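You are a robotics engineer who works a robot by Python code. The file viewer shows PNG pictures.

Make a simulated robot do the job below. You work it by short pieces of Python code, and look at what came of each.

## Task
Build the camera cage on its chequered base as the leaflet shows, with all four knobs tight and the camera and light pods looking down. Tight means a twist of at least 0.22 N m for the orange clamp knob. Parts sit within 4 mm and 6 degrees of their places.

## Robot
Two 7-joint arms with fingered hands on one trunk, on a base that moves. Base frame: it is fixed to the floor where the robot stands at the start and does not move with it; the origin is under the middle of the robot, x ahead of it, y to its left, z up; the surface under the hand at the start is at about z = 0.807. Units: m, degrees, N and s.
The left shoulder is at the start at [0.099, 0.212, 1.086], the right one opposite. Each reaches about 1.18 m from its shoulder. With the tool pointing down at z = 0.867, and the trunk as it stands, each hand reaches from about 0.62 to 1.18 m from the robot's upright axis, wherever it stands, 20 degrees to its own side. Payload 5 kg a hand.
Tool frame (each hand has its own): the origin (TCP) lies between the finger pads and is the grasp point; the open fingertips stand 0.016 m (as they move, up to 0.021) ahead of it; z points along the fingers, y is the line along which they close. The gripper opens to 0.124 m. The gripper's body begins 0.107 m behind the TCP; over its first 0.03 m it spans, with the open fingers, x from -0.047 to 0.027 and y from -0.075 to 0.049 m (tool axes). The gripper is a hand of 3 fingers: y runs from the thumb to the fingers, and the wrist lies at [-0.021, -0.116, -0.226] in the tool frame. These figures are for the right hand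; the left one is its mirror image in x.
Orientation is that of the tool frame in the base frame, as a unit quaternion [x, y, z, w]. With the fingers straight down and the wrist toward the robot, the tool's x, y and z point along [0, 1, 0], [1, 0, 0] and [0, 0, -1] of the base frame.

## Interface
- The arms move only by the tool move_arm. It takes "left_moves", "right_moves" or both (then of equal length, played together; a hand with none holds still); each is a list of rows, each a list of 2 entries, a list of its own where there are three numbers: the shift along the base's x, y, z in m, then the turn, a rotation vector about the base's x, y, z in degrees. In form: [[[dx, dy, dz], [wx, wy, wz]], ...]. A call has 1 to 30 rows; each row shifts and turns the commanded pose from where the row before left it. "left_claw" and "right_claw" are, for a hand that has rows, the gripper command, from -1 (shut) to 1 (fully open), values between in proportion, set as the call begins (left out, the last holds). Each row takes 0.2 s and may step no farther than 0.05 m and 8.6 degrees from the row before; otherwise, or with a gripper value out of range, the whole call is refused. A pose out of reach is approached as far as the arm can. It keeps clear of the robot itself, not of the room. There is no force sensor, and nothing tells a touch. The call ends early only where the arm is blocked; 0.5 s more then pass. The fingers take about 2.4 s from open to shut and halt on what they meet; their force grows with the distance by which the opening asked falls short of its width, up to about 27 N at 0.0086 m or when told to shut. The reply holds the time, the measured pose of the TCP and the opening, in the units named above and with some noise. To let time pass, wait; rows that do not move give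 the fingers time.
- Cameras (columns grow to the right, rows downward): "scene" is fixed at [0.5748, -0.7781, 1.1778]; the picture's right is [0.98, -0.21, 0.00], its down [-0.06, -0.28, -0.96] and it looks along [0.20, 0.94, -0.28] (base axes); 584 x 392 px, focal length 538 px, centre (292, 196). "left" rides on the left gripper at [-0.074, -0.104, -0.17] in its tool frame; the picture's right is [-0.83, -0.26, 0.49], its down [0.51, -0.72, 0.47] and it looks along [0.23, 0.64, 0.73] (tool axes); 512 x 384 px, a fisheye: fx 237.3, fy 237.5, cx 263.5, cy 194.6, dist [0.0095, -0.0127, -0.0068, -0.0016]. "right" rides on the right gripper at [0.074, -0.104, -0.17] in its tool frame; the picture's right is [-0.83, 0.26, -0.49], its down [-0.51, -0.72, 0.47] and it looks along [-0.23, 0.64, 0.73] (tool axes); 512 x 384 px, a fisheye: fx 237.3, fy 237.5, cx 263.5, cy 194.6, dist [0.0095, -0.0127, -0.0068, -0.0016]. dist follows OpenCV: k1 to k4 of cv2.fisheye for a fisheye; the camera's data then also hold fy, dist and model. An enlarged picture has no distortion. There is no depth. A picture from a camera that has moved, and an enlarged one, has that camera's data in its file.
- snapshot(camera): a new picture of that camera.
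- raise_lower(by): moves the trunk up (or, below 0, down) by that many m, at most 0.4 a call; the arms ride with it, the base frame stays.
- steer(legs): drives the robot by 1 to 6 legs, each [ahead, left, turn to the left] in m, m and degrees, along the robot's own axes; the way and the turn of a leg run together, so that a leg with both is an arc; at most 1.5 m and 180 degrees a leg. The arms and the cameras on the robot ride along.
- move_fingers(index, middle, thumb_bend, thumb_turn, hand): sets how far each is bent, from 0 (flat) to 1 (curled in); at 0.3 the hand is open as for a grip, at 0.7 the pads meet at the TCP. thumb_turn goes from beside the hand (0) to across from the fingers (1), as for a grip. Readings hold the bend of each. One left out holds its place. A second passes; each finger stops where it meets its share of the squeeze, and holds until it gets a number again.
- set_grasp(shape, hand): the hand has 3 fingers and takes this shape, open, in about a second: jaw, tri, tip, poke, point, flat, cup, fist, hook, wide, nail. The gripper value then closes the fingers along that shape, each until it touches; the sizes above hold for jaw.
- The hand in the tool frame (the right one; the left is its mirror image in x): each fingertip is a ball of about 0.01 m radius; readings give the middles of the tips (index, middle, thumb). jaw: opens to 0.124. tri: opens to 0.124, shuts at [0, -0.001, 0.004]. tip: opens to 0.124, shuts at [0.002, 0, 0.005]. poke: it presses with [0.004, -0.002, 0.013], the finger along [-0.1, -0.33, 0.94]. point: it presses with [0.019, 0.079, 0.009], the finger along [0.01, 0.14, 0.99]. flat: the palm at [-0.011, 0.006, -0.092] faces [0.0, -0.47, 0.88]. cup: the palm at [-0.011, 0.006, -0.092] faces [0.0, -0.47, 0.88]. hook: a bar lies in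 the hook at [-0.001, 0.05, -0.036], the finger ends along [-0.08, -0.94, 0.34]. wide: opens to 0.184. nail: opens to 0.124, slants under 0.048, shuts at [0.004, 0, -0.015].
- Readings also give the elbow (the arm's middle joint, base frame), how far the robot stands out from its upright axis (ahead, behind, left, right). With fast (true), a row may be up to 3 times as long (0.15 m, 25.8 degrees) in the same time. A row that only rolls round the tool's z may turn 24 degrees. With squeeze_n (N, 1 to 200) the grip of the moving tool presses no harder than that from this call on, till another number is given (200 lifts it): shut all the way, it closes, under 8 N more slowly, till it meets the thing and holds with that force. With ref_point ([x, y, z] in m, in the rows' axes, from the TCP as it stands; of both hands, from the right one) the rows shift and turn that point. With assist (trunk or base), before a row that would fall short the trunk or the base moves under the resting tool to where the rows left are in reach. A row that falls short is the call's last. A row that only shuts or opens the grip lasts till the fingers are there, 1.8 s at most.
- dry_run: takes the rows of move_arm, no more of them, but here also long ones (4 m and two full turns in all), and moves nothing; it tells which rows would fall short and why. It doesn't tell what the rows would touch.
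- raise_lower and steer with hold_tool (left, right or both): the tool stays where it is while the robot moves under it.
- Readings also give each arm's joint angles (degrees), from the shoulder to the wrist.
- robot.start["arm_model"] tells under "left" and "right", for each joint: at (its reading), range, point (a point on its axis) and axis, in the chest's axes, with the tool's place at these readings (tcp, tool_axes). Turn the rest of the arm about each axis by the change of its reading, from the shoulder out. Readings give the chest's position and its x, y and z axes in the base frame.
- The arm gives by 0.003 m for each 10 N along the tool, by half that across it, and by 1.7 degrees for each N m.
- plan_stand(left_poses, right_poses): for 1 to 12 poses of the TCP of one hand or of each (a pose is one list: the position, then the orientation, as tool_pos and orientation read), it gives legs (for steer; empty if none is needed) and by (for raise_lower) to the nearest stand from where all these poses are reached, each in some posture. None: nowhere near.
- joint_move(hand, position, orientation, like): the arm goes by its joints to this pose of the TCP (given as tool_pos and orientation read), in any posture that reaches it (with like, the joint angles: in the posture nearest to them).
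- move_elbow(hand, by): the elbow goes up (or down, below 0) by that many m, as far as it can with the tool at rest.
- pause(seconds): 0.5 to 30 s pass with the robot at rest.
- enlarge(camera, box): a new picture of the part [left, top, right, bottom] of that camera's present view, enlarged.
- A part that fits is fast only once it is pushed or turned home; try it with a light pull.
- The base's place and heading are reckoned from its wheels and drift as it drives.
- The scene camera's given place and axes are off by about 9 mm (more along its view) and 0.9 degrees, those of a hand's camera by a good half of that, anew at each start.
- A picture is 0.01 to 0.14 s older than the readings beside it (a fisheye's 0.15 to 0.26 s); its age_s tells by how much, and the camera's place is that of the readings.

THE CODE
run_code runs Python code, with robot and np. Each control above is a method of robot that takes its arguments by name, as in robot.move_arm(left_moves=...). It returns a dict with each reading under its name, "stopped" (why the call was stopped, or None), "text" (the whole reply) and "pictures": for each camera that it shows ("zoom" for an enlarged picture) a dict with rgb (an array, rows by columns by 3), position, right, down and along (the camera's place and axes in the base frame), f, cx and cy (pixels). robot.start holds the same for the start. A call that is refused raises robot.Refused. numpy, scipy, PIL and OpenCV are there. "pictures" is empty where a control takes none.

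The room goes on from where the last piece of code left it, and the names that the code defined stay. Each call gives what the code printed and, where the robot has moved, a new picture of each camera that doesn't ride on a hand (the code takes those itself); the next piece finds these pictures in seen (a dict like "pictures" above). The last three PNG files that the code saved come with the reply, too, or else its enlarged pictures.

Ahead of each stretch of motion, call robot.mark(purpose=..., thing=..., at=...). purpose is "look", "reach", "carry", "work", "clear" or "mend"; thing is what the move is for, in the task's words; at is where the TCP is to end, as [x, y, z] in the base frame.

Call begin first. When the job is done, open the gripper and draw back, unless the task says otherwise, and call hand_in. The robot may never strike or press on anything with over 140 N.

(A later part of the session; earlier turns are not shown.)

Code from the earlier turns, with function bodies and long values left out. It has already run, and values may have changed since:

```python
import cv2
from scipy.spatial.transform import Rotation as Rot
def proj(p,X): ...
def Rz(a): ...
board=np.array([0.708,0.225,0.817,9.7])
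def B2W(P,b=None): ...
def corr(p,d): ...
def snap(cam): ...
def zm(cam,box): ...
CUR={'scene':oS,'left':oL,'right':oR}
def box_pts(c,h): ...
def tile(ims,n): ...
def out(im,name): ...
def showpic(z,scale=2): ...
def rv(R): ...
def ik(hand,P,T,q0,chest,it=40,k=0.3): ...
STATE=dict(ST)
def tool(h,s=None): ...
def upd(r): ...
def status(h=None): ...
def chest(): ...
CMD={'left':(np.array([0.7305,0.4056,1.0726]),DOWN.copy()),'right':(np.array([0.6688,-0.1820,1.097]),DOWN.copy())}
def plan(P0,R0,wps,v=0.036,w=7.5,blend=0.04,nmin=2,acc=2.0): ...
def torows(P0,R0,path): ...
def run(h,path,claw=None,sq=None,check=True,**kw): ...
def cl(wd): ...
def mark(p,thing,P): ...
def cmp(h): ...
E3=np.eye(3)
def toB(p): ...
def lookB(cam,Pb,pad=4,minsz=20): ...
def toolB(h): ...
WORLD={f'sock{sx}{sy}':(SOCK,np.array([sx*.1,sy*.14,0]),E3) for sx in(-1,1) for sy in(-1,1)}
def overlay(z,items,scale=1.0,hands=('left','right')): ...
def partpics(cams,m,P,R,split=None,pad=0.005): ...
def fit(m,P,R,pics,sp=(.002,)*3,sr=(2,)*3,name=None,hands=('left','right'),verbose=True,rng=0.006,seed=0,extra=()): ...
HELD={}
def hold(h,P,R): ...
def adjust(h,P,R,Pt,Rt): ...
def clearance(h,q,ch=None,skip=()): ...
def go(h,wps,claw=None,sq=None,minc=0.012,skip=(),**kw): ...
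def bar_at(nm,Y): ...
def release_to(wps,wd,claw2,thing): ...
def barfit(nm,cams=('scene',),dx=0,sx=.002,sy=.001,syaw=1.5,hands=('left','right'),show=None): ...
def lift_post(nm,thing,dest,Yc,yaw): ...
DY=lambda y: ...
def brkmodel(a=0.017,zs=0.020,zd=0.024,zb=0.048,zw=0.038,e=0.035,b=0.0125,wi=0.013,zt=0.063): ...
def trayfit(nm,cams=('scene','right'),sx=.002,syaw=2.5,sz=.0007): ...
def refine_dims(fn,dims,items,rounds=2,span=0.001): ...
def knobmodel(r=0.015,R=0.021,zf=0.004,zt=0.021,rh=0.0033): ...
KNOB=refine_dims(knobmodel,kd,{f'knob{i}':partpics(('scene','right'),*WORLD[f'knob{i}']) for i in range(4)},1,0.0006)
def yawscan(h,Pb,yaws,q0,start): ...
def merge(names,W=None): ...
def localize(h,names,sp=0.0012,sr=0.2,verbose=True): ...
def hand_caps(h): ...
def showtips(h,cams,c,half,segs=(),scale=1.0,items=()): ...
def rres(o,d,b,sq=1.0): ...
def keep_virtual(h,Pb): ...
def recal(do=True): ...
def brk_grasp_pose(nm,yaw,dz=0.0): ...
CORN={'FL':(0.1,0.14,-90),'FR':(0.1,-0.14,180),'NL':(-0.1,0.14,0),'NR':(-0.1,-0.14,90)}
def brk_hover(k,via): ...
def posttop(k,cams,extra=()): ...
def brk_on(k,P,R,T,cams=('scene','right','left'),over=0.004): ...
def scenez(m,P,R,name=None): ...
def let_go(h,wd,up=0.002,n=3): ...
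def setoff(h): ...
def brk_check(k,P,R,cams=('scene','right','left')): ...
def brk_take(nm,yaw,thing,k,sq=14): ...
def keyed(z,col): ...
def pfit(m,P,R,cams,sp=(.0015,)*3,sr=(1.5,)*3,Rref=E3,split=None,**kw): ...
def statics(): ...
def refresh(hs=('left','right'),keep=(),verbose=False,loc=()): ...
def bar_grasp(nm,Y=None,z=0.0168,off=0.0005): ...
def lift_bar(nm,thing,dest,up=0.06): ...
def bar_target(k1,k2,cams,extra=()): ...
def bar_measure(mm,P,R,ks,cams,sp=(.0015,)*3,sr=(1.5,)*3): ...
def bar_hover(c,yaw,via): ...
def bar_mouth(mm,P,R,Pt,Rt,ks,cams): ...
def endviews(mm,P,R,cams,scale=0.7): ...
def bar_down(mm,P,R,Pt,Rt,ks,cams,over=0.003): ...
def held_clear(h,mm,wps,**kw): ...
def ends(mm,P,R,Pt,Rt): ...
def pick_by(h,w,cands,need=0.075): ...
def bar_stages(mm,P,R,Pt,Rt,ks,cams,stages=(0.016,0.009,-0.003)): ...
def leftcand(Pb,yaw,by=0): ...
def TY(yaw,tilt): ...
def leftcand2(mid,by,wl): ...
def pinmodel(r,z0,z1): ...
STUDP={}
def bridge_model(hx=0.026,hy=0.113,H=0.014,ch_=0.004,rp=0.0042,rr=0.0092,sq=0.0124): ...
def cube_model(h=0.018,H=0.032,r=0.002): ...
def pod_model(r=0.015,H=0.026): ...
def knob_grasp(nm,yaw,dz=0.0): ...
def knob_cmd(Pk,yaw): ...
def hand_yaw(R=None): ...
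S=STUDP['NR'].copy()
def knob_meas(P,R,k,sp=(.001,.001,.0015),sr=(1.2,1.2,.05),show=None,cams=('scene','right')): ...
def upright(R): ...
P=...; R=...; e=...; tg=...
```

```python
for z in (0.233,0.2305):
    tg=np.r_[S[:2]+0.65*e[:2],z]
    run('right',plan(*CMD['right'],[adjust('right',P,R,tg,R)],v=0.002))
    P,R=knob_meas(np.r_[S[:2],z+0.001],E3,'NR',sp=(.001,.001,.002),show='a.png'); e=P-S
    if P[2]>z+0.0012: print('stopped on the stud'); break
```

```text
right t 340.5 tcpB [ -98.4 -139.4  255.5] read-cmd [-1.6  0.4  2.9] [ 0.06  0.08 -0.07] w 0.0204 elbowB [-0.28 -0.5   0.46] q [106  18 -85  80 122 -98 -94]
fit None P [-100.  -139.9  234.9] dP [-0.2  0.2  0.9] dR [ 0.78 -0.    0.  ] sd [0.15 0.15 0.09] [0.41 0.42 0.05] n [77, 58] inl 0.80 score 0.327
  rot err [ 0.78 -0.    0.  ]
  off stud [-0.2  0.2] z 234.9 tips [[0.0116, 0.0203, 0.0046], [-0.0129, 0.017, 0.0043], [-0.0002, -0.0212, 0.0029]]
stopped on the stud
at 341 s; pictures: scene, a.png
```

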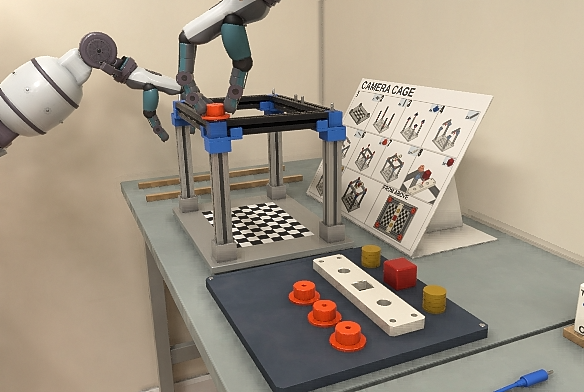

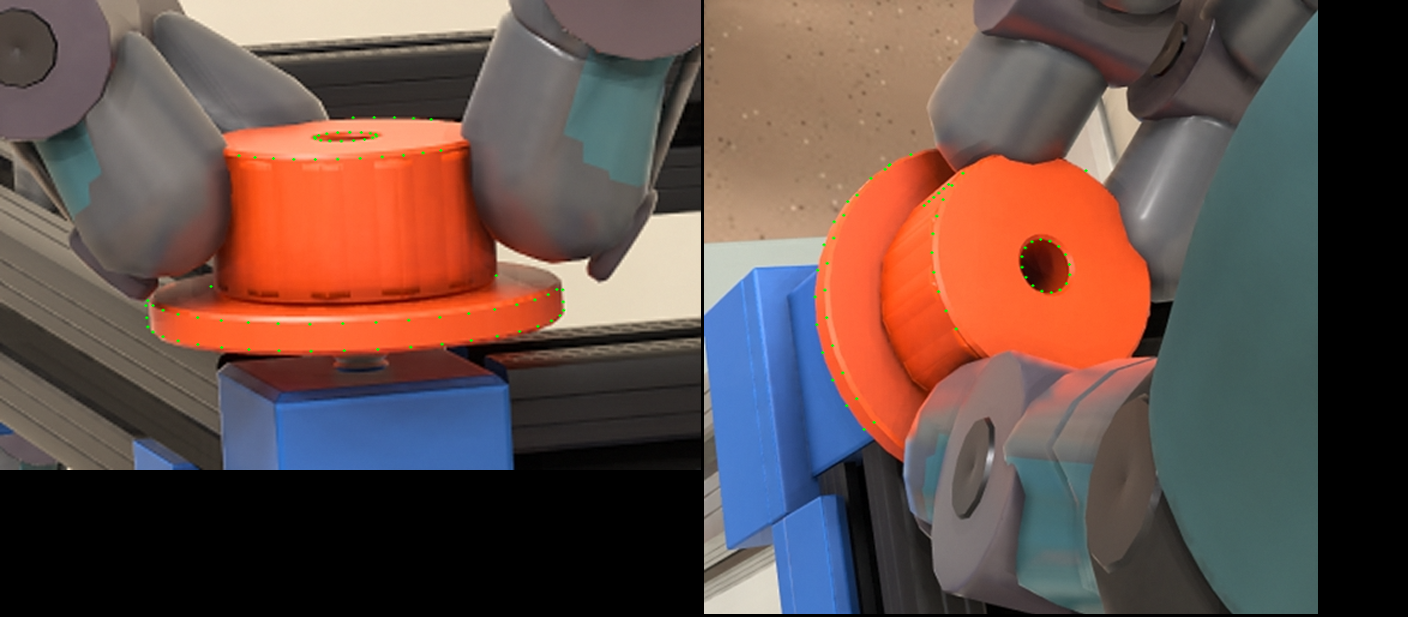

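```python
def screw_path(dyaw,off,dz=0.0,step=8.3,start=None):
    """turn the commanded pose about the upright line through tool point off"""
    P0,R0=start or CMD['right']; c=P0+R0@off; n=1
    while True:
        k=np.arange(n)+0.5; sp=np.minimum(1,np.minimum(k,n-k)/2+0.2)
        if sp.sum()*step>=abs(dyaw): break
        n+=1
    f=np.cumsum(sp)/sp.sum()
    return [(c+Rz(dyaw*u)@(P0-c)+[0,0,dz*u],Rz(dyaw*u)@R0) for u in f]
def path_ok(path,h='right',skip=()):
    q=np.array(STATE[h+'_joint angles'],float); worst=(9,); mm=99; em=0
    for Pp,T in path:
        q,e,mg,pts=ik(h,Pp,T,q,chest(),6,0); em=max(em,e); mm=min(mm,mg); worst=min(worst,clearance(h,q,skip=skip)[0])
    k=int(np.ceil(len(path)/29)); t=robot.dry_run(**{h+'_moves':torows(*CMD[h],path[k-1::k]+[path[-1]])})['text']
    print(' path',len(path),'rows err %.4f margin %.0f'%(em,mm),worst,t.split('\n')[0][:200])
    return t.startswith('every') and worst[0]>0.015
hold('right',P,R); off=HELD['right'][0].copy(); print(off, 'tilt of tool',np.degrees(rv(toolB('right')[1]@DY(hand_yaw()).T)))
z0=P[2]
path=screw_path(-190,off,dz=-0.0008)
if path_ok(path):
    mark('work','orange knob',path[-1][0]); run('right',path)
    P,R=knob_meas(np.r_[S[:2],z0-0.001],E3,'NR',sp=(.001,.001,.0015),show='a.png'); cmp('right'); print(hand_yaw())
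```

```text
[0.0016 0.0011 0.0197] tilt of tool [-0.5743  0.6804  0.0022]
 path 25 rows err 0.0000 margin 11 (np.float64(0.073), 'brkNR', 'hand') every row is in reach
right t 346.4 tcpB [-100.8 -141.2  255.2] read-cmd [-0.   0.3  3.4] [-0.18 -0.22  0.04] w 0.0193 elbowB [-0.29 -0.52  0.53] q [ 115   19  -97  114   60 -104  122]
fit None P [ -99.3 -139.8  233.9] dP [0.5 0.3 0.1] dR [-0.39 -0.5  -0.  ] sd [0.13 0.19 0.13] [0.46 0.41 0.05] n [63, 60] inl 0.69 score 0.289
  rot err [-0.39 -0.5  -0.  ]
  off stud [0.5 0.3] z 233.9 tips [[0.0109, 0.0202, 0.0054], [-0.0115, 0.0163, 0.0037], [0.0015, -0.0215, 0.0024]]
right true tcpB [-102.2 -140.9  254. ] true-cmd [-1.4  0.7  2.2] [-0.26 -0.27  0.11]
-40.087443431264205
at 347 s; pictures: scene, a.png
```

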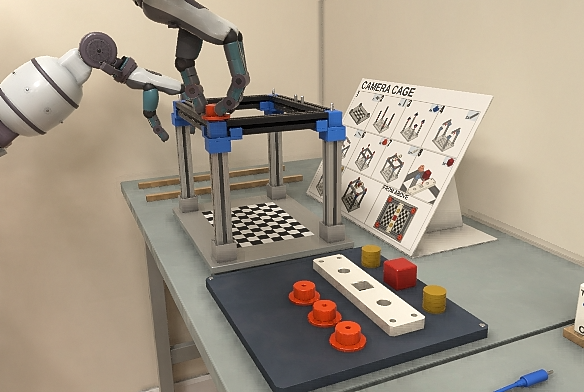

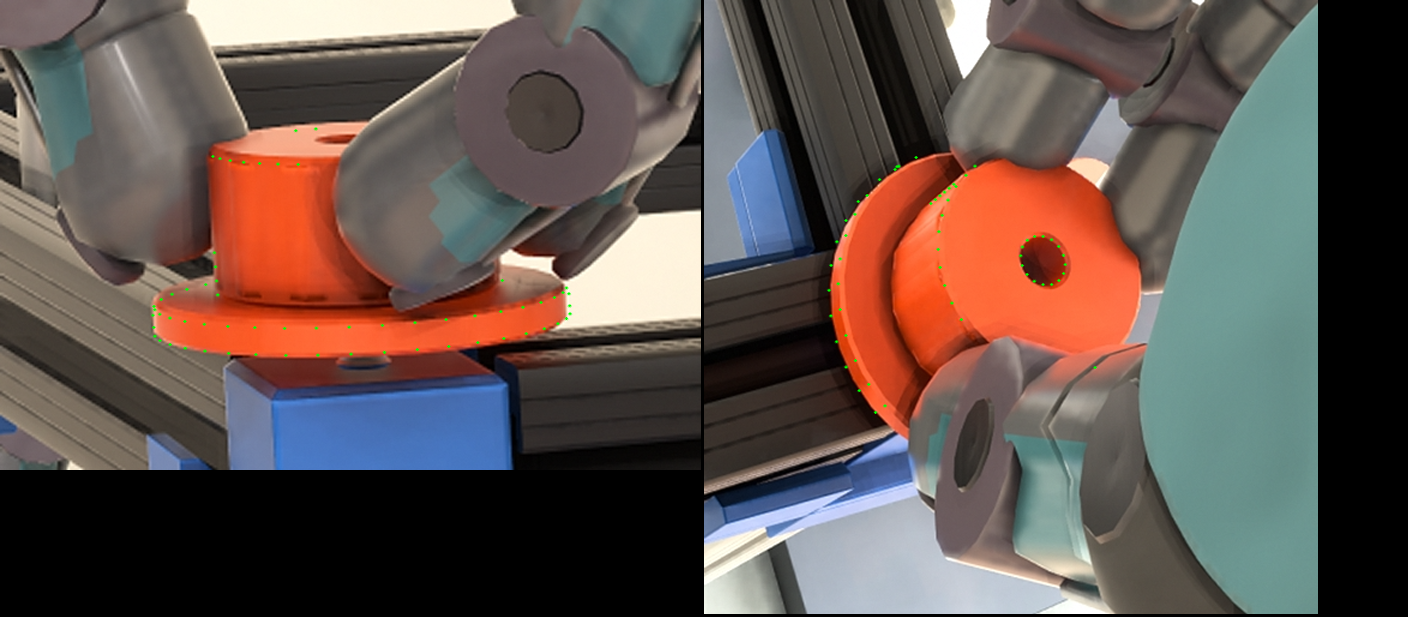

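```python
OFFK=np.array([-0.0009,0.0012,0.0015])
def axis_cmd(k,zk,yaw,dxy=(0,0)):
    return B2W(np.r_[STUDP[k][:2]+dxy,zk+0.0195]-OFFK),Rz(board[3])@DY(yaw)
def cmd_yaw(): return hand_yaw(Rz(board[3]).T@CMD['right'][1])
def roll_path(start,dyaw,step): return screw_path(dyaw,np.zeros(3),step=step,start=start)
def knob_z(k,zg):
    Pk=np.r_[STUDP[k][:2],zg]; pics=partpics(['scene'],KNOB,Pk,E3)
    P2,_=fit(KNOB,Pk,E3,[keyed(z,'orange') for z in pics],sp=(.0008,.00002,.001),sr=(.05,.3,.05),verbose=False,rng=0.003)
    P3,_=fit(KNOB,P2,E3,pics,sp=(.0004,.00002,.0004),sr=(.05,.3,.05),verbose=False,rng=0.001)
    print('  knob z %.2f / %.2f'%(P2[2]*1000,P3[2]*1000),'x off %.1f'%((P3[0]-Pk[0])*1000)); return P3[2],pics[0]
def swing_back(k,zk,yhi,wd=0.040):
    y=cmd_yaw(); A=axis_cmd(k,zk,y); 
    path=[CMD['right'],A]+roll_path(A,yhi-y,20)
    return run('right',path,claw=cl(wd))
def stroke(ylo,step=12,sq=200):
    y=cmd_yaw(); path=[CMD['right']]+roll_path(CMD['right'],ylo-y,step)
    r=run('right',path,claw=-1,sq=sq); print('   tips',STATE['right_fingertips']); return r
zk,_=knob_z('NR',0.234)
A=axis_cmd('NR',zk,cmd_yaw())
print(path_ok([A]+roll_path(A,170-cmd_yaw(),8)+roll_path(axis_cmd('NR',zk,170),-230,8)))
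mark('work','orange knob',A[0])
swing_back('NR',zk,170); refresh(['right'],loc=('right',)); cmp('right'); zk,pc=knob_z('NR',zk); print(STATE['right_fingertips'])
out(tile(showtips('right',('scene','right'),np.r_[S[:2],0.245],[.04,.04,.02],scale=1.3),2),'a.png')
```

```text
knob z 234.11 / 234.27 x off 0.3
 path 59 rows err 0.0000 margin 5 (np.float64(0.074), 'brkNR', 'hand') every row is in reach
True
right t 351.5 tcpB [ -98.9 -140.   254.1] read-cmd [0.1 1.2 1.9] [0.   0.   0.02] w 0.041 elbowB [-0.27 -0.47  0.49] q [ 111   14  -93   78  125 -103 -113]
right true tcpB [ -99.2 -139.9  254.6] true-cmd [-0.3  1.3  2.3] [ 0.17 -0.1   0.02]
  knob z 234.42 / 234.43 x off 0.2
[[0.0125, 0.0286, 0.0045], [-0.0127, 0.0295, 0.0037], [-0.0002, -0.0309, 0.0028]]
tips [[-129.6, -147.3, 250.0], [-126.1, -122.3, 250.9], [-68.8, -145.1, 251.8]]
at 352 s; pictures: scene, a.png
```

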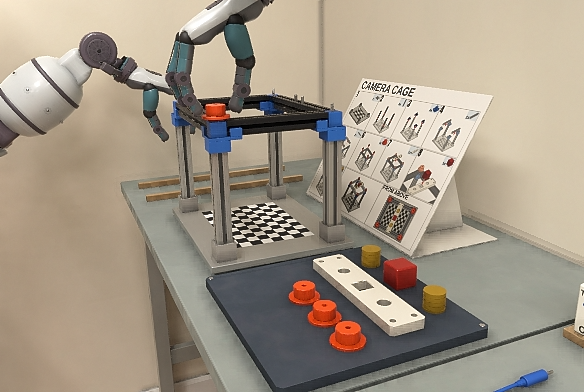

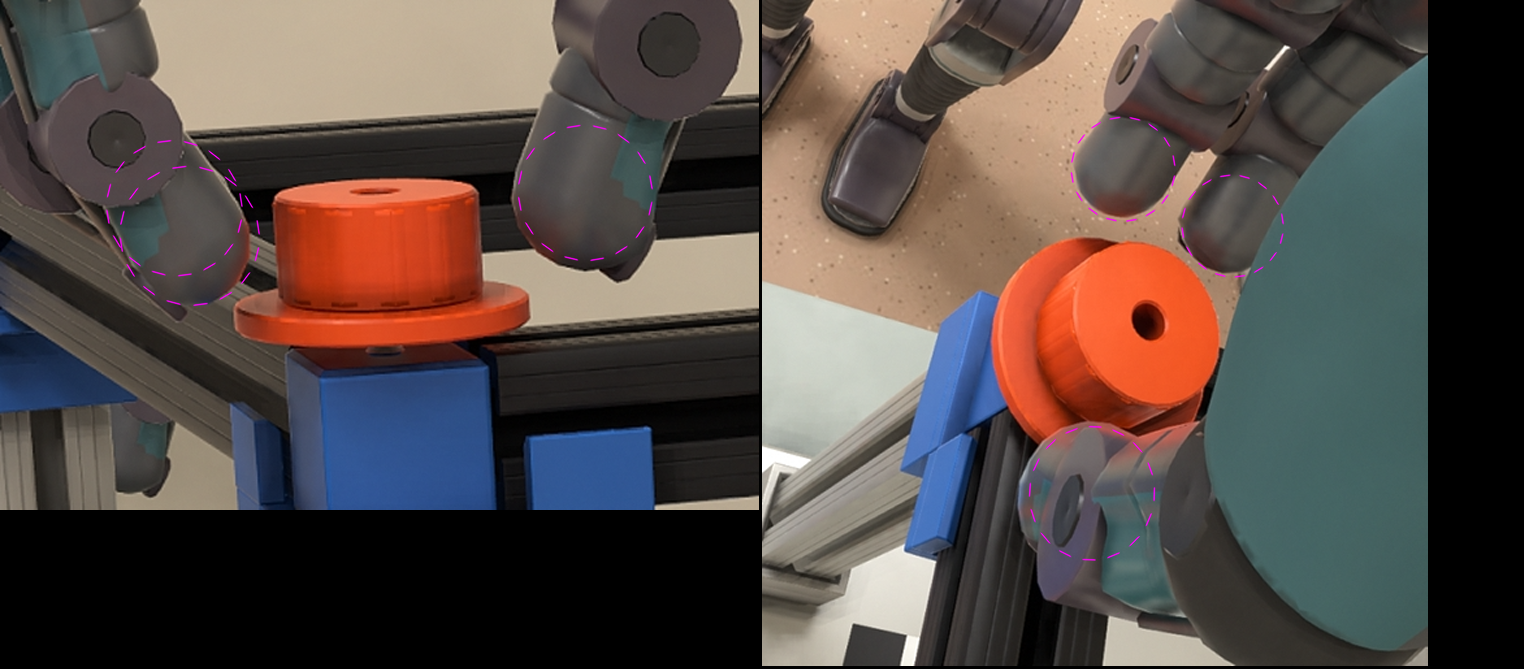

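```python
OFFK=np.array([-0.0007,0.0012,0.0022])
mark('work','orange knob',CMD['right'][0])
stroke(-60); zk,pc1=knob_z('NR',zk-0.0007)
swing_back('NR',zk,170,wd=0.044); robot.pause(seconds=0.5); zk,pc2=knob_z('NR',zk)
out(tile([showpic(pc1,1),showpic(pc2,1)],2),'a.png')
```

```text
right t 357.5 tcpB [ -98.5 -140.2  253.6] read-cmd [0.4 1.  1.4] [-0.07 -0.25 -0.13] w 0.018 elbowB [-0.28 -0.46  0.61] q [ 126   12 -108  107   78 -101  142]
   tips [[0.0148, 0.0163, 0.0041], [-0.0126, 0.0169, 0.0043], [0.0006, -0.022, 0.0027]]
  knob z 233.78 / 233.84 x off 0.8
right t 362.3 tcpB [ -99.6 -139.9  253.1] read-cmd [-0.4  1.3  2. ] [ 0.32 -0.06  0.1 ] w 0.0442 elbowB [-0.27 -0.47  0.51] q [ 112   14  -95   78  127 -102 -114]
  knob z 233.85 / 233.83 x off 0.4
at 363 s; pictures: scene, a.png
```

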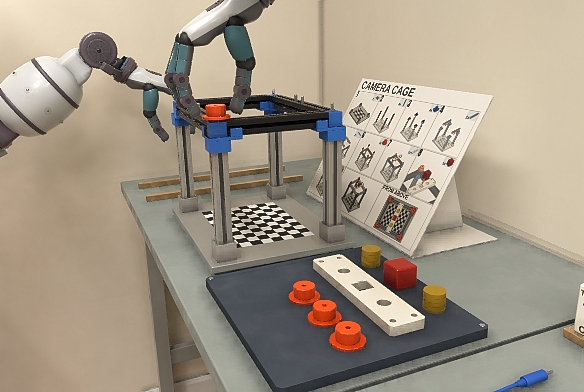

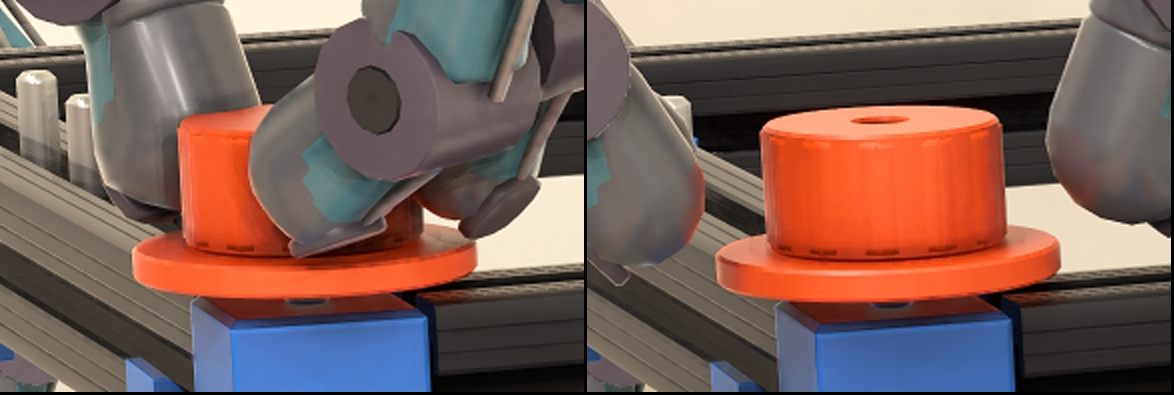

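```python
for i in range(5):
    stroke(-60,sq=12); robot.pause(seconds=0.5) if False else None
    z1,pc1=knob_z('NR',zk-0.00064); dz=zk-z1; zk=z1; print(i,'sank %.2f'%(dz*1000))
    if dz<0.0003 or zk<0.2306: break
    swing_back('NR',zk,170,wd=0.043)
out(showpic(pc1,1.3),'a.png'); print(cmd_yaw())
```

```text
right t 369.0 tcpB [ -99.6 -139.7  252.7] read-cmd [-0.5  1.5  1.6] [-0.09 -0.13 -0.27] w 0.0198 elbowB [-0.28 -0.45  0.64] q [ 129   11 -112  107   81  -97  143]
   tips [[0.0119, 0.0178, 0.0048], [-0.012, 0.0189, 0.0057], [-0.0003, -0.0232, 0.0036]]
  knob z 233.01 / 233.05 x off -0.5
0 sank 0.78
right t 373.9 tcpB [ -98.1 -140.6  251.5] read-cmd [1.1 0.7 1.2] [0.22 0.29 0.1 ] w 0.0409 elbowB [-0.27 -0.47  0.5 ] q [ 112   14  -94   77  126 -103 -114]
right t 379.4 tcpB [ -99.  -140.5  251.6] read-cmd [0.2 0.7 1.3] [ 0.13 -0.09 -0.02] w 0.0212 elbowB [-0.28 -0.45  0.63] q [ 128   12 -111  106   79  -98  142]
   tips [[0.0119, 0.0187, 0.0052], [-0.0131, 0.0203, 0.0052], [-0.0002, -0.0216, 0.0027]]
  knob z 232.27 / 232.25 x off 0.1
1 sank 0.80
right t 384.3 tcpB [ -98.9 -140.3  251.2] read-cmd [0.2 0.9 1.7] [ 0.38  0.26 -0.14] w 0.0423 elbowB [-0.27 -0.47  0.51] q [ 113   14  -96   78  127 -102 -114]
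right t 390.0 tcpB [ -99.1 -141.6  252.1] read-cmd [-0.  -0.4  2.6] [ 0.11  0.02 -0.27] w 0.0217 elbowB [-0.29 -0.45  0.64] q [ 129   11 -112  107   81  -97  143]
   tips [[0.0135, 0.0194, 0.0052], [-0.0137, 0.0175, 0.0029], [0.0008, -0.0222, 0.0032]]
  knob z 232.02 / 231.86 x off 0.4
2 sank 0.40
right t 395.1 tcpB [ -99.3 -141.1  252.2] read-cmd [-0.1  0.2  3.1] [ 0.19  0.13 -0.38] w 0.0424 elbowB [-0.27 -0.47  0.51] q [ 112   14  -95   78  127 -102 -114]
right t 401.0 tcpB [ -99.2 -141.5  251.8] read-cmd [-0.1 -0.3  2.7] [-0.23 -0.04 -0.38] w 0.0227 elbowB [-0.29 -0.45  0.64] q [ 128   11 -112  106   80  -97  143]
   tips [[0.0131, 0.0189, 0.0038], [-0.0125, 0.0192, 0.0043], [0.0, -0.0211, 0.0025]]
  knob z 230.98 / 231.03 x off 0.7
3 sank 0.83
right t 406.0 tcpB [ -97.6 -141.1  250.3] read-cmd [1.5 0.2 2. ] [ 0.35  0.1  -0.38] w 0.0438 elbowB [-0.27 -0.47  0.51] q [ 112   14  -95   78  127 -102 -114]
right t 411.9 tcpB [ -99.9 -140.9  252.2] read-cmd [-0.8  0.4  3.9] [ 0.13 -0.09 -0.27] w 0.021 elbowB [-0.28 -0.45  0.63] q [ 129   11 -112  107   80  -98  143]
   tips [[0.0133, 0.0207, 0.0043], [-0.0122, 0.0172, 0.0037], [-0.0031, -0.0212, 0.0028]]
  knob z 230.91 / 230.97 x off 0.6
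4 sank 0.05
-59.999999999999986
at 412 s; pictures: scene, a.png
```

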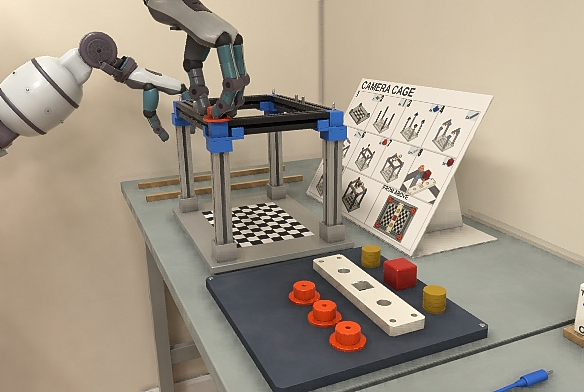

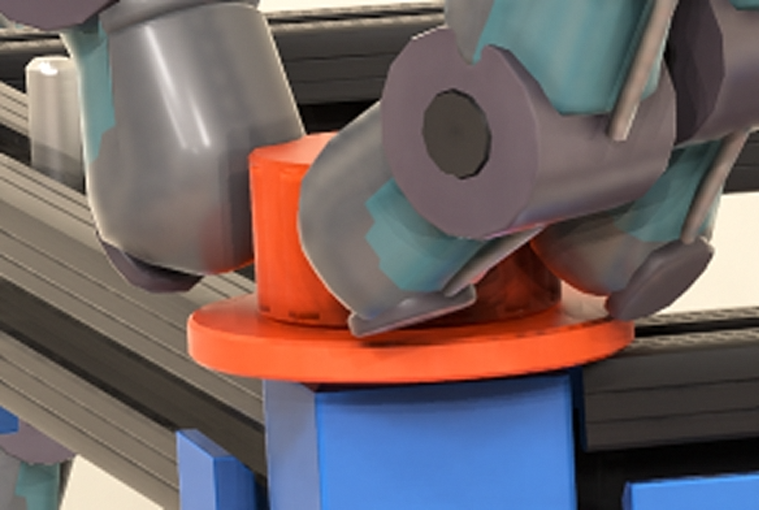

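```python
swing_back('NR',zk,170,wd=0.043); refresh(['right'],loc=('right',)); zk,pc=knob_z('NR',zk)
def unwrap(z,c,r,z0,z1,a0,a1,res=0.0001):
    A,Z=np.meshgrid(np.radians(np.arange(a0,a1,0.25)),np.arange(z1,z0,-res))
    X=np.c_[c[0]+r*np.cos(A.ravel()),c[1]+r*np.sin(A.ravel()),c[2]+Z.ravel()]; m=proj(z,X).astype(np.float32)
    return cv2.remap(z['rgb'].astype(np.uint8),m[:,0].reshape(A.shape),m[:,1].reshape(A.shape),cv2.INTER_CUBIC)
c=np.r_[S[:2],zk]
z1=lookB('scene',box_pts(c+[0.018,0,0],[.012,.012,.005])); z2=lookB('scene',box_pts(c+[-0.016,0.01,0],[.012,.012,.005]))
u=unwrap(pc,c,0.015,0.0,0.02,-170,-40)
out(tile([showpic(z1,1.3),showpic(z2,1.3),showpic(pc,1.3),cv2.resize(u,None,fx=1.4,fy=1.4)],2),'a.png')
```

```text
right t 416.8 tcpB [-100.5 -141.4  250. ] read-cmd [-1.4 -0.1  1.8] [ 0.23 -0.12 -0.55] w 0.0424 elbowB [-0.27 -0.48  0.5 ] q [ 112   14  -94   78  126 -102 -113]
  knob z 230.98 / 230.98 x off -0.4
at 417 s; pictures: scene, a.png
```

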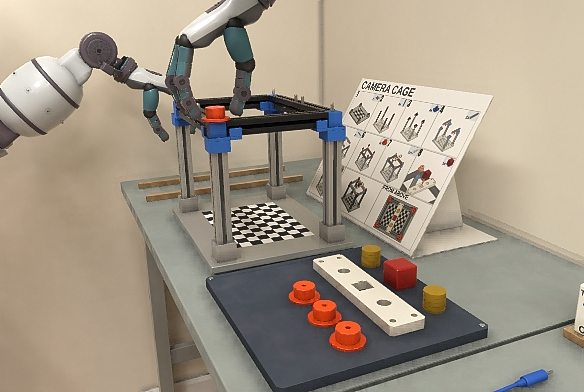

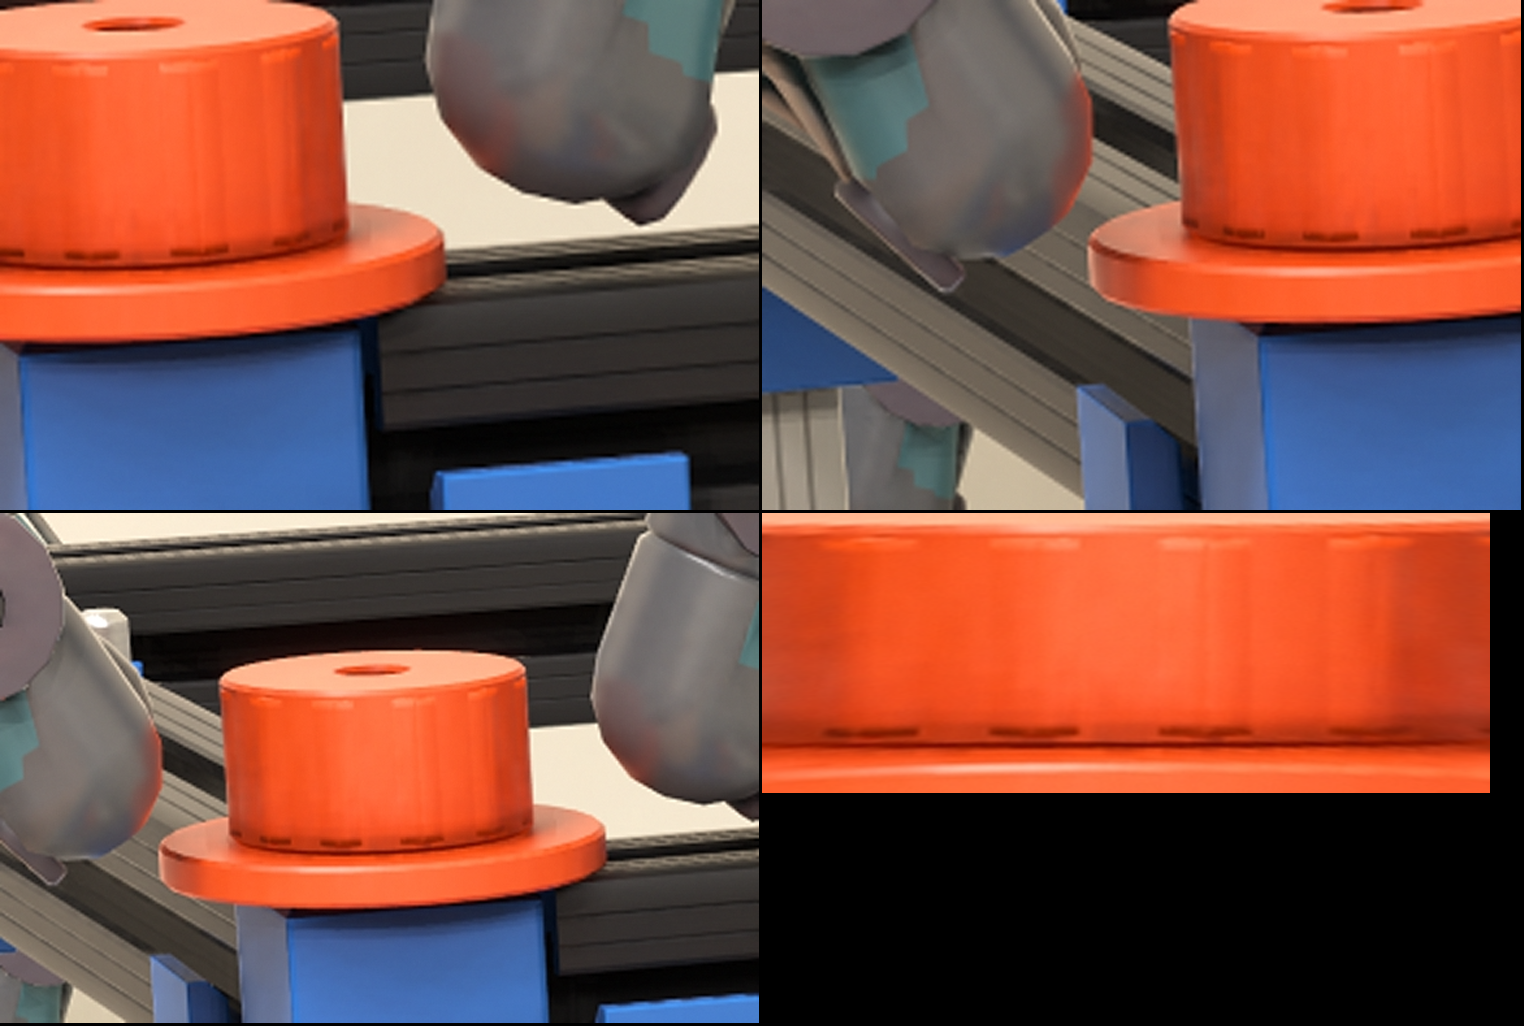

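```python
def rib_phase(k,zk,a0=-150,a1=-60,cam='scene',show=False):
    c=np.r_[STUDP[k][:2],zk]; pics=partpics([cam],KNOB,c,E3)
    P2,_=fit(KNOB,c,E3,pics,sp=(.0008,.00002,.0004),sr=(.05,.1,.05),verbose=False,rng=0.002)
    u=unwrap(pics[0],P2,0.015,0.0,0.02,a0,a1).astype(float); g=u[...,0]+u[...,1]
    zs=0.02-np.arange(len(g))*0.0001; ang=np.arange(a0,a1,0.25)[:g.shape[1]]
    band=g[(zs>0.0036)&(zs<0.0052)].mean(0)/g[(zs>0.006)&(zs<0.009)].mean(0)
    ok=(u[(zs>0.0036)&(zs<0.009)][...,0].mean(0)>1.9*u[(zs>0.0036)&(zs<0.009)][...,1].mean(0))
    A=np.c_[np.cos(np.radians(12*ang)),np.sin(np.radians(12*ang)),np.ones(len(ang)),(ang-ang.mean())/50,((ang-ang.mean())/50)**2]
    x=np.linalg.lstsq(A[ok],-band[ok],rcond=None)[0]; ph=np.degrees(np.arctan2(x[1],x[0]))/12%30
    print('  rib phase %.1f amp %.3f z %.2f n %d'%(ph,np.hypot(*x[:2]),P2[2]*1000,ok.sum())); return ph,u.astype(np.uint8)
def defl(n=4):
    D=[]
    for i in range(n):
        upd(robot.pause(seconds=0.5)) if i==0 else upd(robot.dry_run(right_moves=[[[0,0,0],[0,0,0]]])) if False else None
        P,R=tool('right'); D.append(np.r_[(P-CMD['right'][0])@Rz(board[3])*1000,np.degrees(rv(R@CMD['right'][1].T))@Rz(board[3])])
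    return np.round(np.mean(D,0),2)
ph0,u0=rib_phase('NR',zk)
mark('work','orange knob',CMD['right'][0])
stroke(160,step=5,sq=200); ph1,u1=rib_phase('NR',zk)
stroke(150,step=5,sq=200); ph2,u2=rib_phase('NR',zk)
out(tile([u0,u1,u2],3),'a.png')
print({k:v for k,v in STATE.items() if k.startswith('right')})
```

```text
rib phase 0.3 amp 0.064 z 230.98 n 360
right t 419.5 tcpB [-100.5 -140.6  249.7] read-cmd [-1.4  0.7  1.5] [-0.17  0.3  -0.29] w 0.0187 elbowB [-0.28 -0.49  0.5 ] q [ 111   16  -94   79  127  -98 -105]
   tips [[0.0132, 0.0155, 0.0057], [-0.0131, 0.0194, 0.0035], [-0.0036, -0.022, 0.0031]]
  rib phase 28.3 amp 0.111 z 231.25 n 360
right t 420.7 tcpB [-100.6 -140.   249.7] read-cmd [-1.5  1.2  1.5] [ 0.07  0.66 -0.1 ] w 0.0185 elbowB [-0.28 -0.51  0.5 ] q [111  18 -93  81 128 -92 -98]
   tips [[0.0132, 0.0155, 0.0057], [-0.0131, 0.0194, 0.0035], [-0.0036, -0.022, 0.0031]]
  rib phase 19.6 amp 0.082 z 231.39 n 360
{'right_tool_pos': [0.6348, 0.0665, 1.0645], 'right_orientation': [-0.572, 0.82, 0.003, -0.005], 'right_grip_width': 0.0185, 'right_shape': 'tri', 'right_bend': [0.65, 0.65, 0.61, 1.0], 'right_fingertips': [[0.0132, 0.0155, 0.0057], [-0.0131, 0.0194, 0.0035], [-0.0036, -0.022, 0.0031]], 'right_joint angles': [111.0, 18.2, -93.4, 80.6, 128.4, -92.4, -97.6], 'right_elbow': [0.5199, -0.3277, 1.3116], "right joints allow a turn about the tool's z of": [250.0, -90.0]}
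at 421 s; pictures: scene, a.png
```

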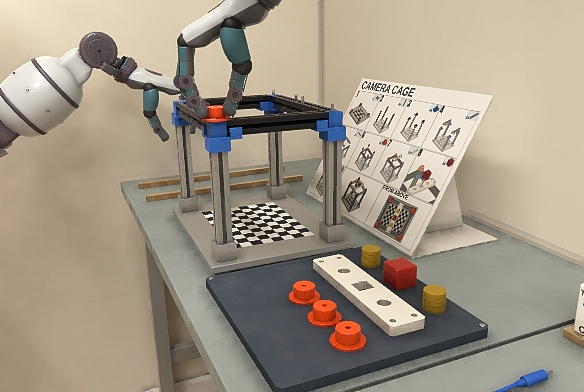

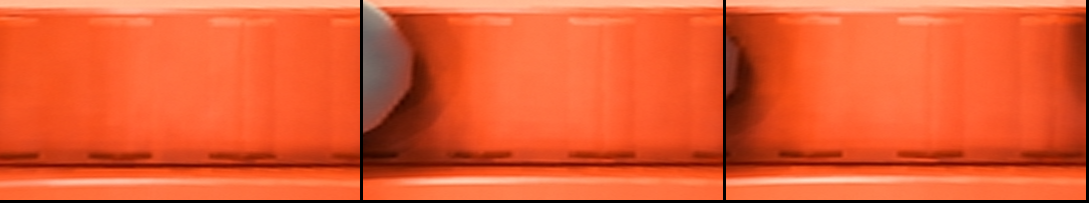

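```python
refresh(['right'],loc=('right',))
def knob_unwrap_hand(k,zk):
    c=np.r_[STUDP[k][:2],zk]; P2,R2,pics=pfit(KNOB,c,E3,('scene','right'),sp=(.001,.001,.0007),sr=(.5,.5,.05),verbose=False)
    z=partpics(['right'],KNOB,P2,E3)[0]; y=hand_yaw(); d=z['position']-P2; a=np.degrees(np.arctan2(d[1],d[0]))
    return unwrap(z,P2,0.015,0.0,0.021,a-100,a+60),a,P2,z
u,a,P2,z=knob_unwrap_hand('NR',0.231); print(a,hand_yaw(),P2)
g=u.astype(float); g=cv2.GaussianBlur(g,(0,0),1.0); lg=np.log(g[...,0]+g[...,1]+20); hp=lg-cv2.GaussianBlur(lg,(0,0),14)
out(tile([u,np.repeat(np.clip(128+hp*1500,0,255).astype(np.uint8)[...,None],3,2),showpic(z,1.2)],1),'a.png')
```

```text
rot err [ 0.25 -0.1   0.  ]
-66.74174607952402 149.92496214751742 [-0.0989 -0.1375  0.2311]
at 421 s; pictures: scene, a.png
```

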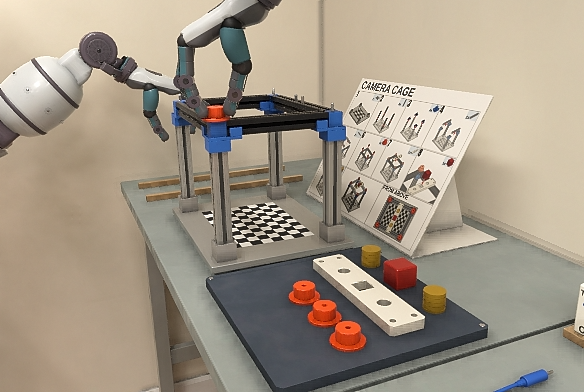

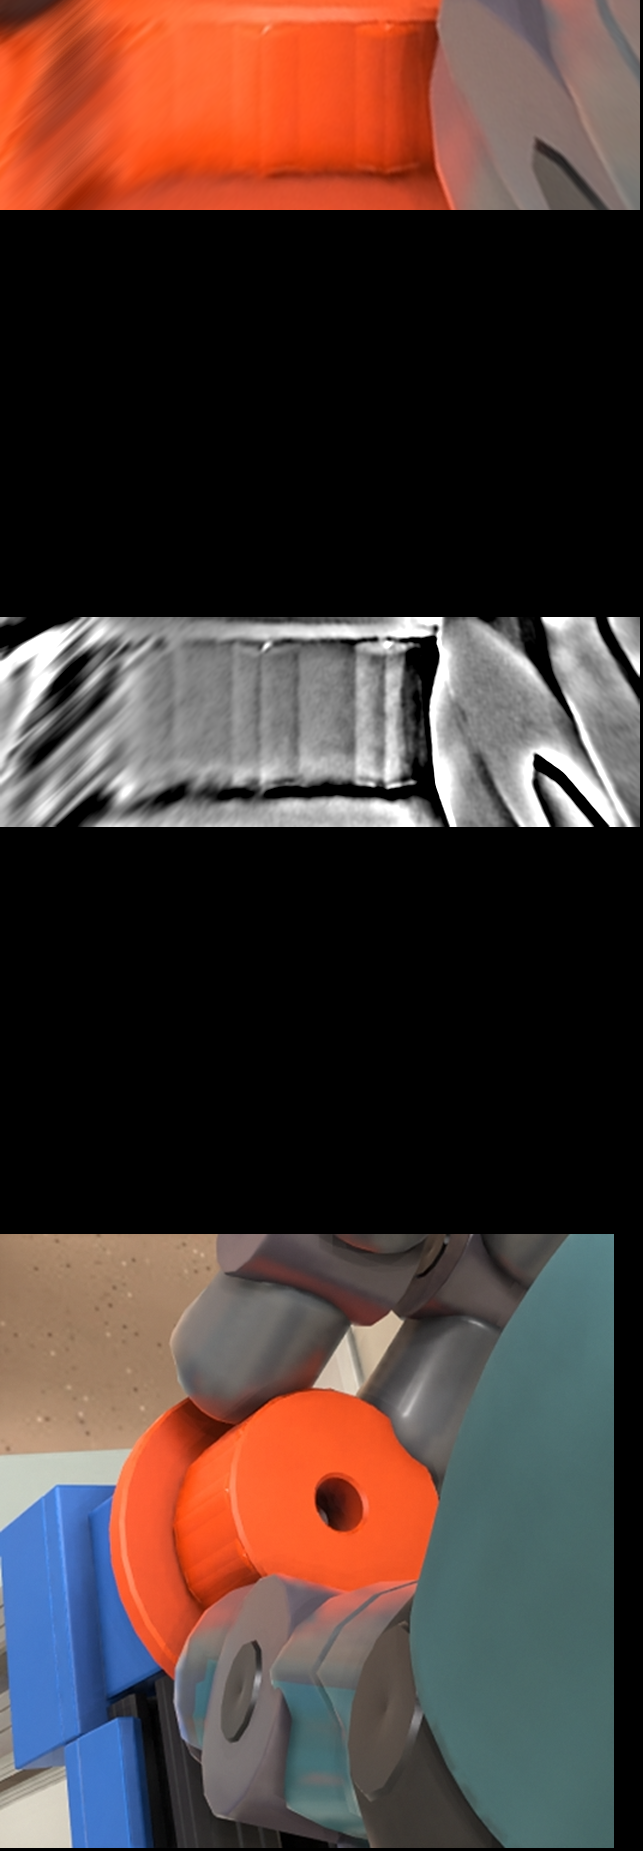

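```python
def ribview(u):
    g=cv2.GaussianBlur(u.astype(float),(0,0),1.0); lg=np.log(g[...,0]+g[...,1]+20); hp=lg-cv2.GaussianBlur(lg,(0,0),14)
    return np.repeat(np.clip(128+hp*1500,0,255).astype(np.uint8)[...,None],3,2)
def hand_ribs(k,zk):
    refresh(['right'],loc=('right',))
    c=np.r_[STUDP[k][:2],zk]; P2,R2,pics=pfit(KNOB,c,E3,('scene','right'),sp=(.0015,.0015,.0007),sr=(.5,.5,.05),verbose=False)
    z=partpics(['right'],KNOB,P2,E3)[0]; y=hand_yaw(); u=unwrap(z,P2,0.015,0.0,0.021,y+45,y+165)
    P,R=tool('right'); print('  yaw %.1f'%y,'knob',np.round((P2-np.r_[STUDP[k][:2],0])*1000,1),'read-cmd',np.round((P-CMD['right'][0])@Rz(board[3])*1000,1),np.round(np.degrees(rv(R@CMD['right'][1].T))@Rz(board[3]),2),STATE['right_fingertips'])
    return ribview(u),z
U=[hand_ribs('NR',0.231)]
path=screw_path(-70,np.zeros(3),dz=-0.001,step=7); run('right',path)
U.append(hand_ribs('NR',0.2308))
out(np.hstack([tile([u for u,z in U],1),cv2.resize(U[-1][1]['rgb'].astype(np.uint8),(426,426))]),'a.png')
```

```text
rot err [ 0.33 -0.11  0.  ]
  yaw 149.9 knob [  0.9   2.6 231.1] read-cmd [ 0.4 -0.   2.4] [ 0.22  0.61 -0.1 ] [[0.0132, 0.0155, 0.0057], [-0.0131, 0.0194, 0.0035], [-0.0036, -0.022, 0.0031]]
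right t 424.2 tcpB [-102.2 -136.3  252.2] read-cmd [-3.   4.9  5. ] [ 0.4   0.28 -0.24] w 0.0029 elbowB [-0.35 -0.61  0.56] q [ 120   33 -104  104  114  -45  -29]
right no board: readings used
  rot err [-0.12 -0.01 -0.  ]
  yaw 79.9 knob [  0.4   0.2 231. ] read-cmd [-3.2  5.1  4.8] [ 0.38  0.17 -0.24] [[0.0143, 0.0078, 0.0045], [-0.0133, 0.0086, 0.0037], [0.0112, -0.0049, 0.0013]]
at 425 s; pictures: scene, a.png
```

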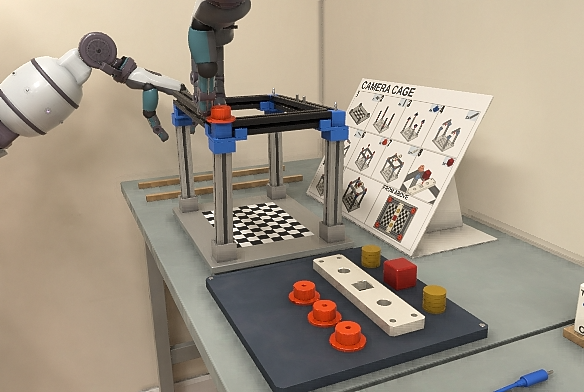

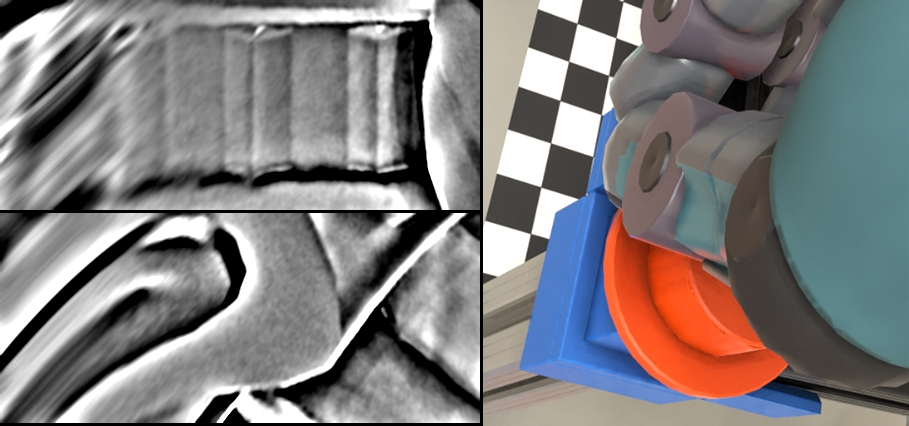

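```python
status('right'); print(STATE['right_fingertips'])
z1=lookB('scene',box_pts([-0.1,-0.14,0.245],[.045,.045,.035])); z2=zm('scene',[150,60,400,290]); r=snap('right')
z3=lookB('right',box_pts([-0.1,-0.14,0.24],[.05,.05,.02]))
out(tile([overlay(z1,[WORLD['brkNR'],(KNOB,np.array([-0.1,-0.14,0.231]),E3)],1.4,hands=()),overlay(toB(corr(z2,CUR['scene']['d'])),[WORLD[k] for k in WORLD if k.startswith(('sock','brk'))],1.4,hands=()),showpic(r,1.5),showpic(z3,1.2)],2),'a.png')
```

```text
right tcpB [-102.4 -136.2  252. ] w 0.0018 elbowB [-0.353 -0.614  0.556] q [119.8, 32.9, -104.3, 103.7, 113.4, -45.1, -29.0]
t 424.7 stopped None chest [0.0324, 0.0014, 1.3137] xyh [-0.0026, -0.0003, -0.0] out [0.718, 0.26, 0.629, 0.524]
[[0.0143, 0.0078, 0.0045], [-0.0133, 0.0086, 0.0037], [0.0112, -0.0049, 0.0013]]
at 425 s; pictures: a.png
```

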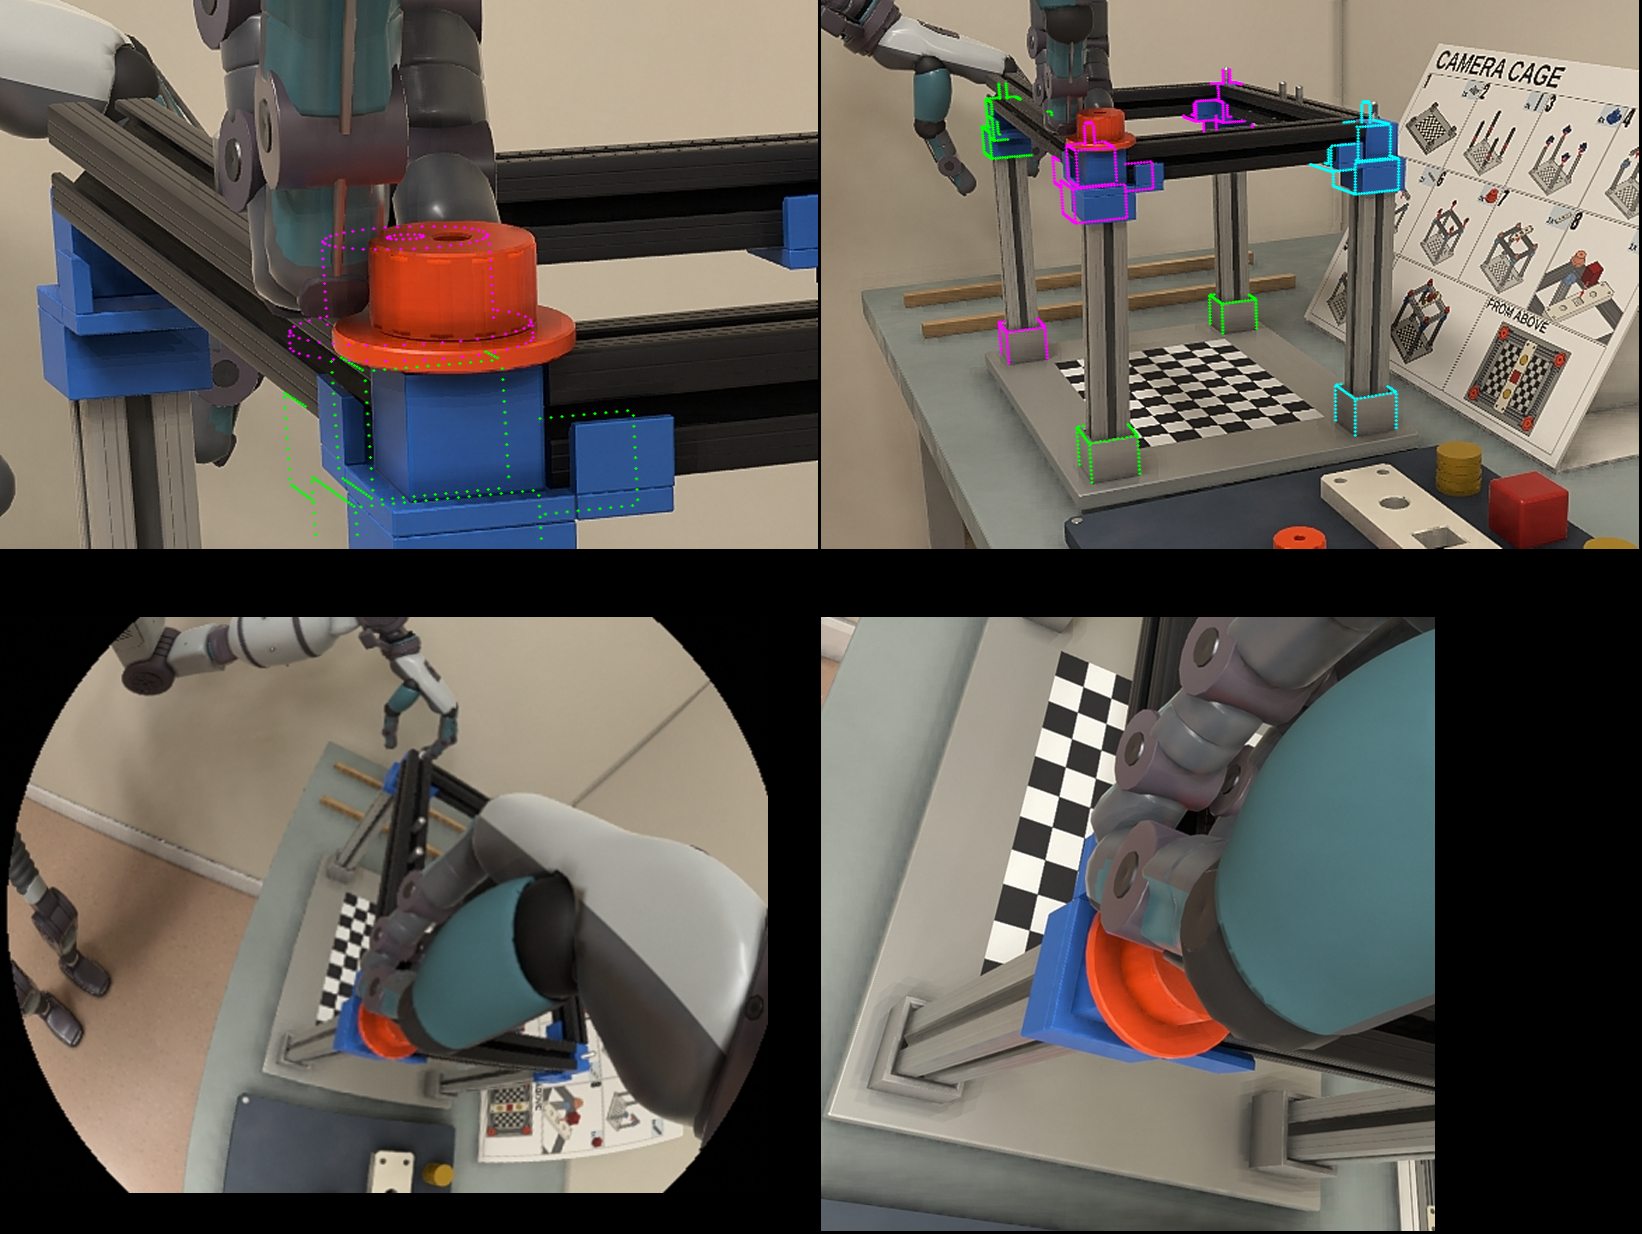

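```python
def frame_state(cams=('scene','right'),sp=0.004,sr=2.0,show=None,guess=None):
    res={}; ims=[]
    for k in CORN:
        m,P0,R0=WORLD['brk'+k]; Pg,Rg=(guess or {}).get('brk'+k,(P0,R0))
        pics=[keyed(z,'blue') for z in partpics(cams,m,Pg,Rg,pad=0.012)]
        P,R=fit(m,Pg,Rg,pics,sp=(sp,sp,.001),sr=(sr,sr,sr),name='brk'+k,rng=max(0.006,3*sp),verbose=False); res['brk'+k]=(P,R)
        print(k,'off',np.round((P-np.r_[CORN[k][:2],0.1822])*1000,1),'rot',np.round(np.degrees(rv(R@R0.T)),1)); ims+=[overlay(z,[(m,P,R)],0.7) for z in pics]
    if show: out(tile(ims,4),show)
    return res
G=frame_state(show='a.png',guess={'brkNR':(np.array([-0.096,-0.153,0.182]),Rot.from_rotvec(np.radians([4,1,0])).as_matrix()@WORLD['brkNR'][2])})
z1=lookB('scene',box_pts([-0.1,0.13,0.23],[.03,.03,.035])); z2=lookB('right',box_pts([-0.1,0.13,0.23],[.035,.04,.035]))
z3=lookB('scene',box_pts([0.1,-0.14,0.215],[.04,.03,.035])); z4=lookB('right',box_pts([0.1,-0.14,0.215],[.04,.04,.035]))
out(tile([showpic(z,1.2) for z in (z1,z2,z3,z4) if z is not None],2),'b.png')
```

```text
FL off [ 0.4 -0.   0.3] rot [1.2 0.2 0.2]
FR off [5.4 1.  0.2] rot [0.5 1.  0.5]
NL off [ 0.5 -0.2 -0.2] rot [-0.4  0.6 -0.6]
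NR off [ 6.3 -3.9  1. ] rot [4.2 0.2 0.5]
at 425 s; pictures: a.png, b.png
```

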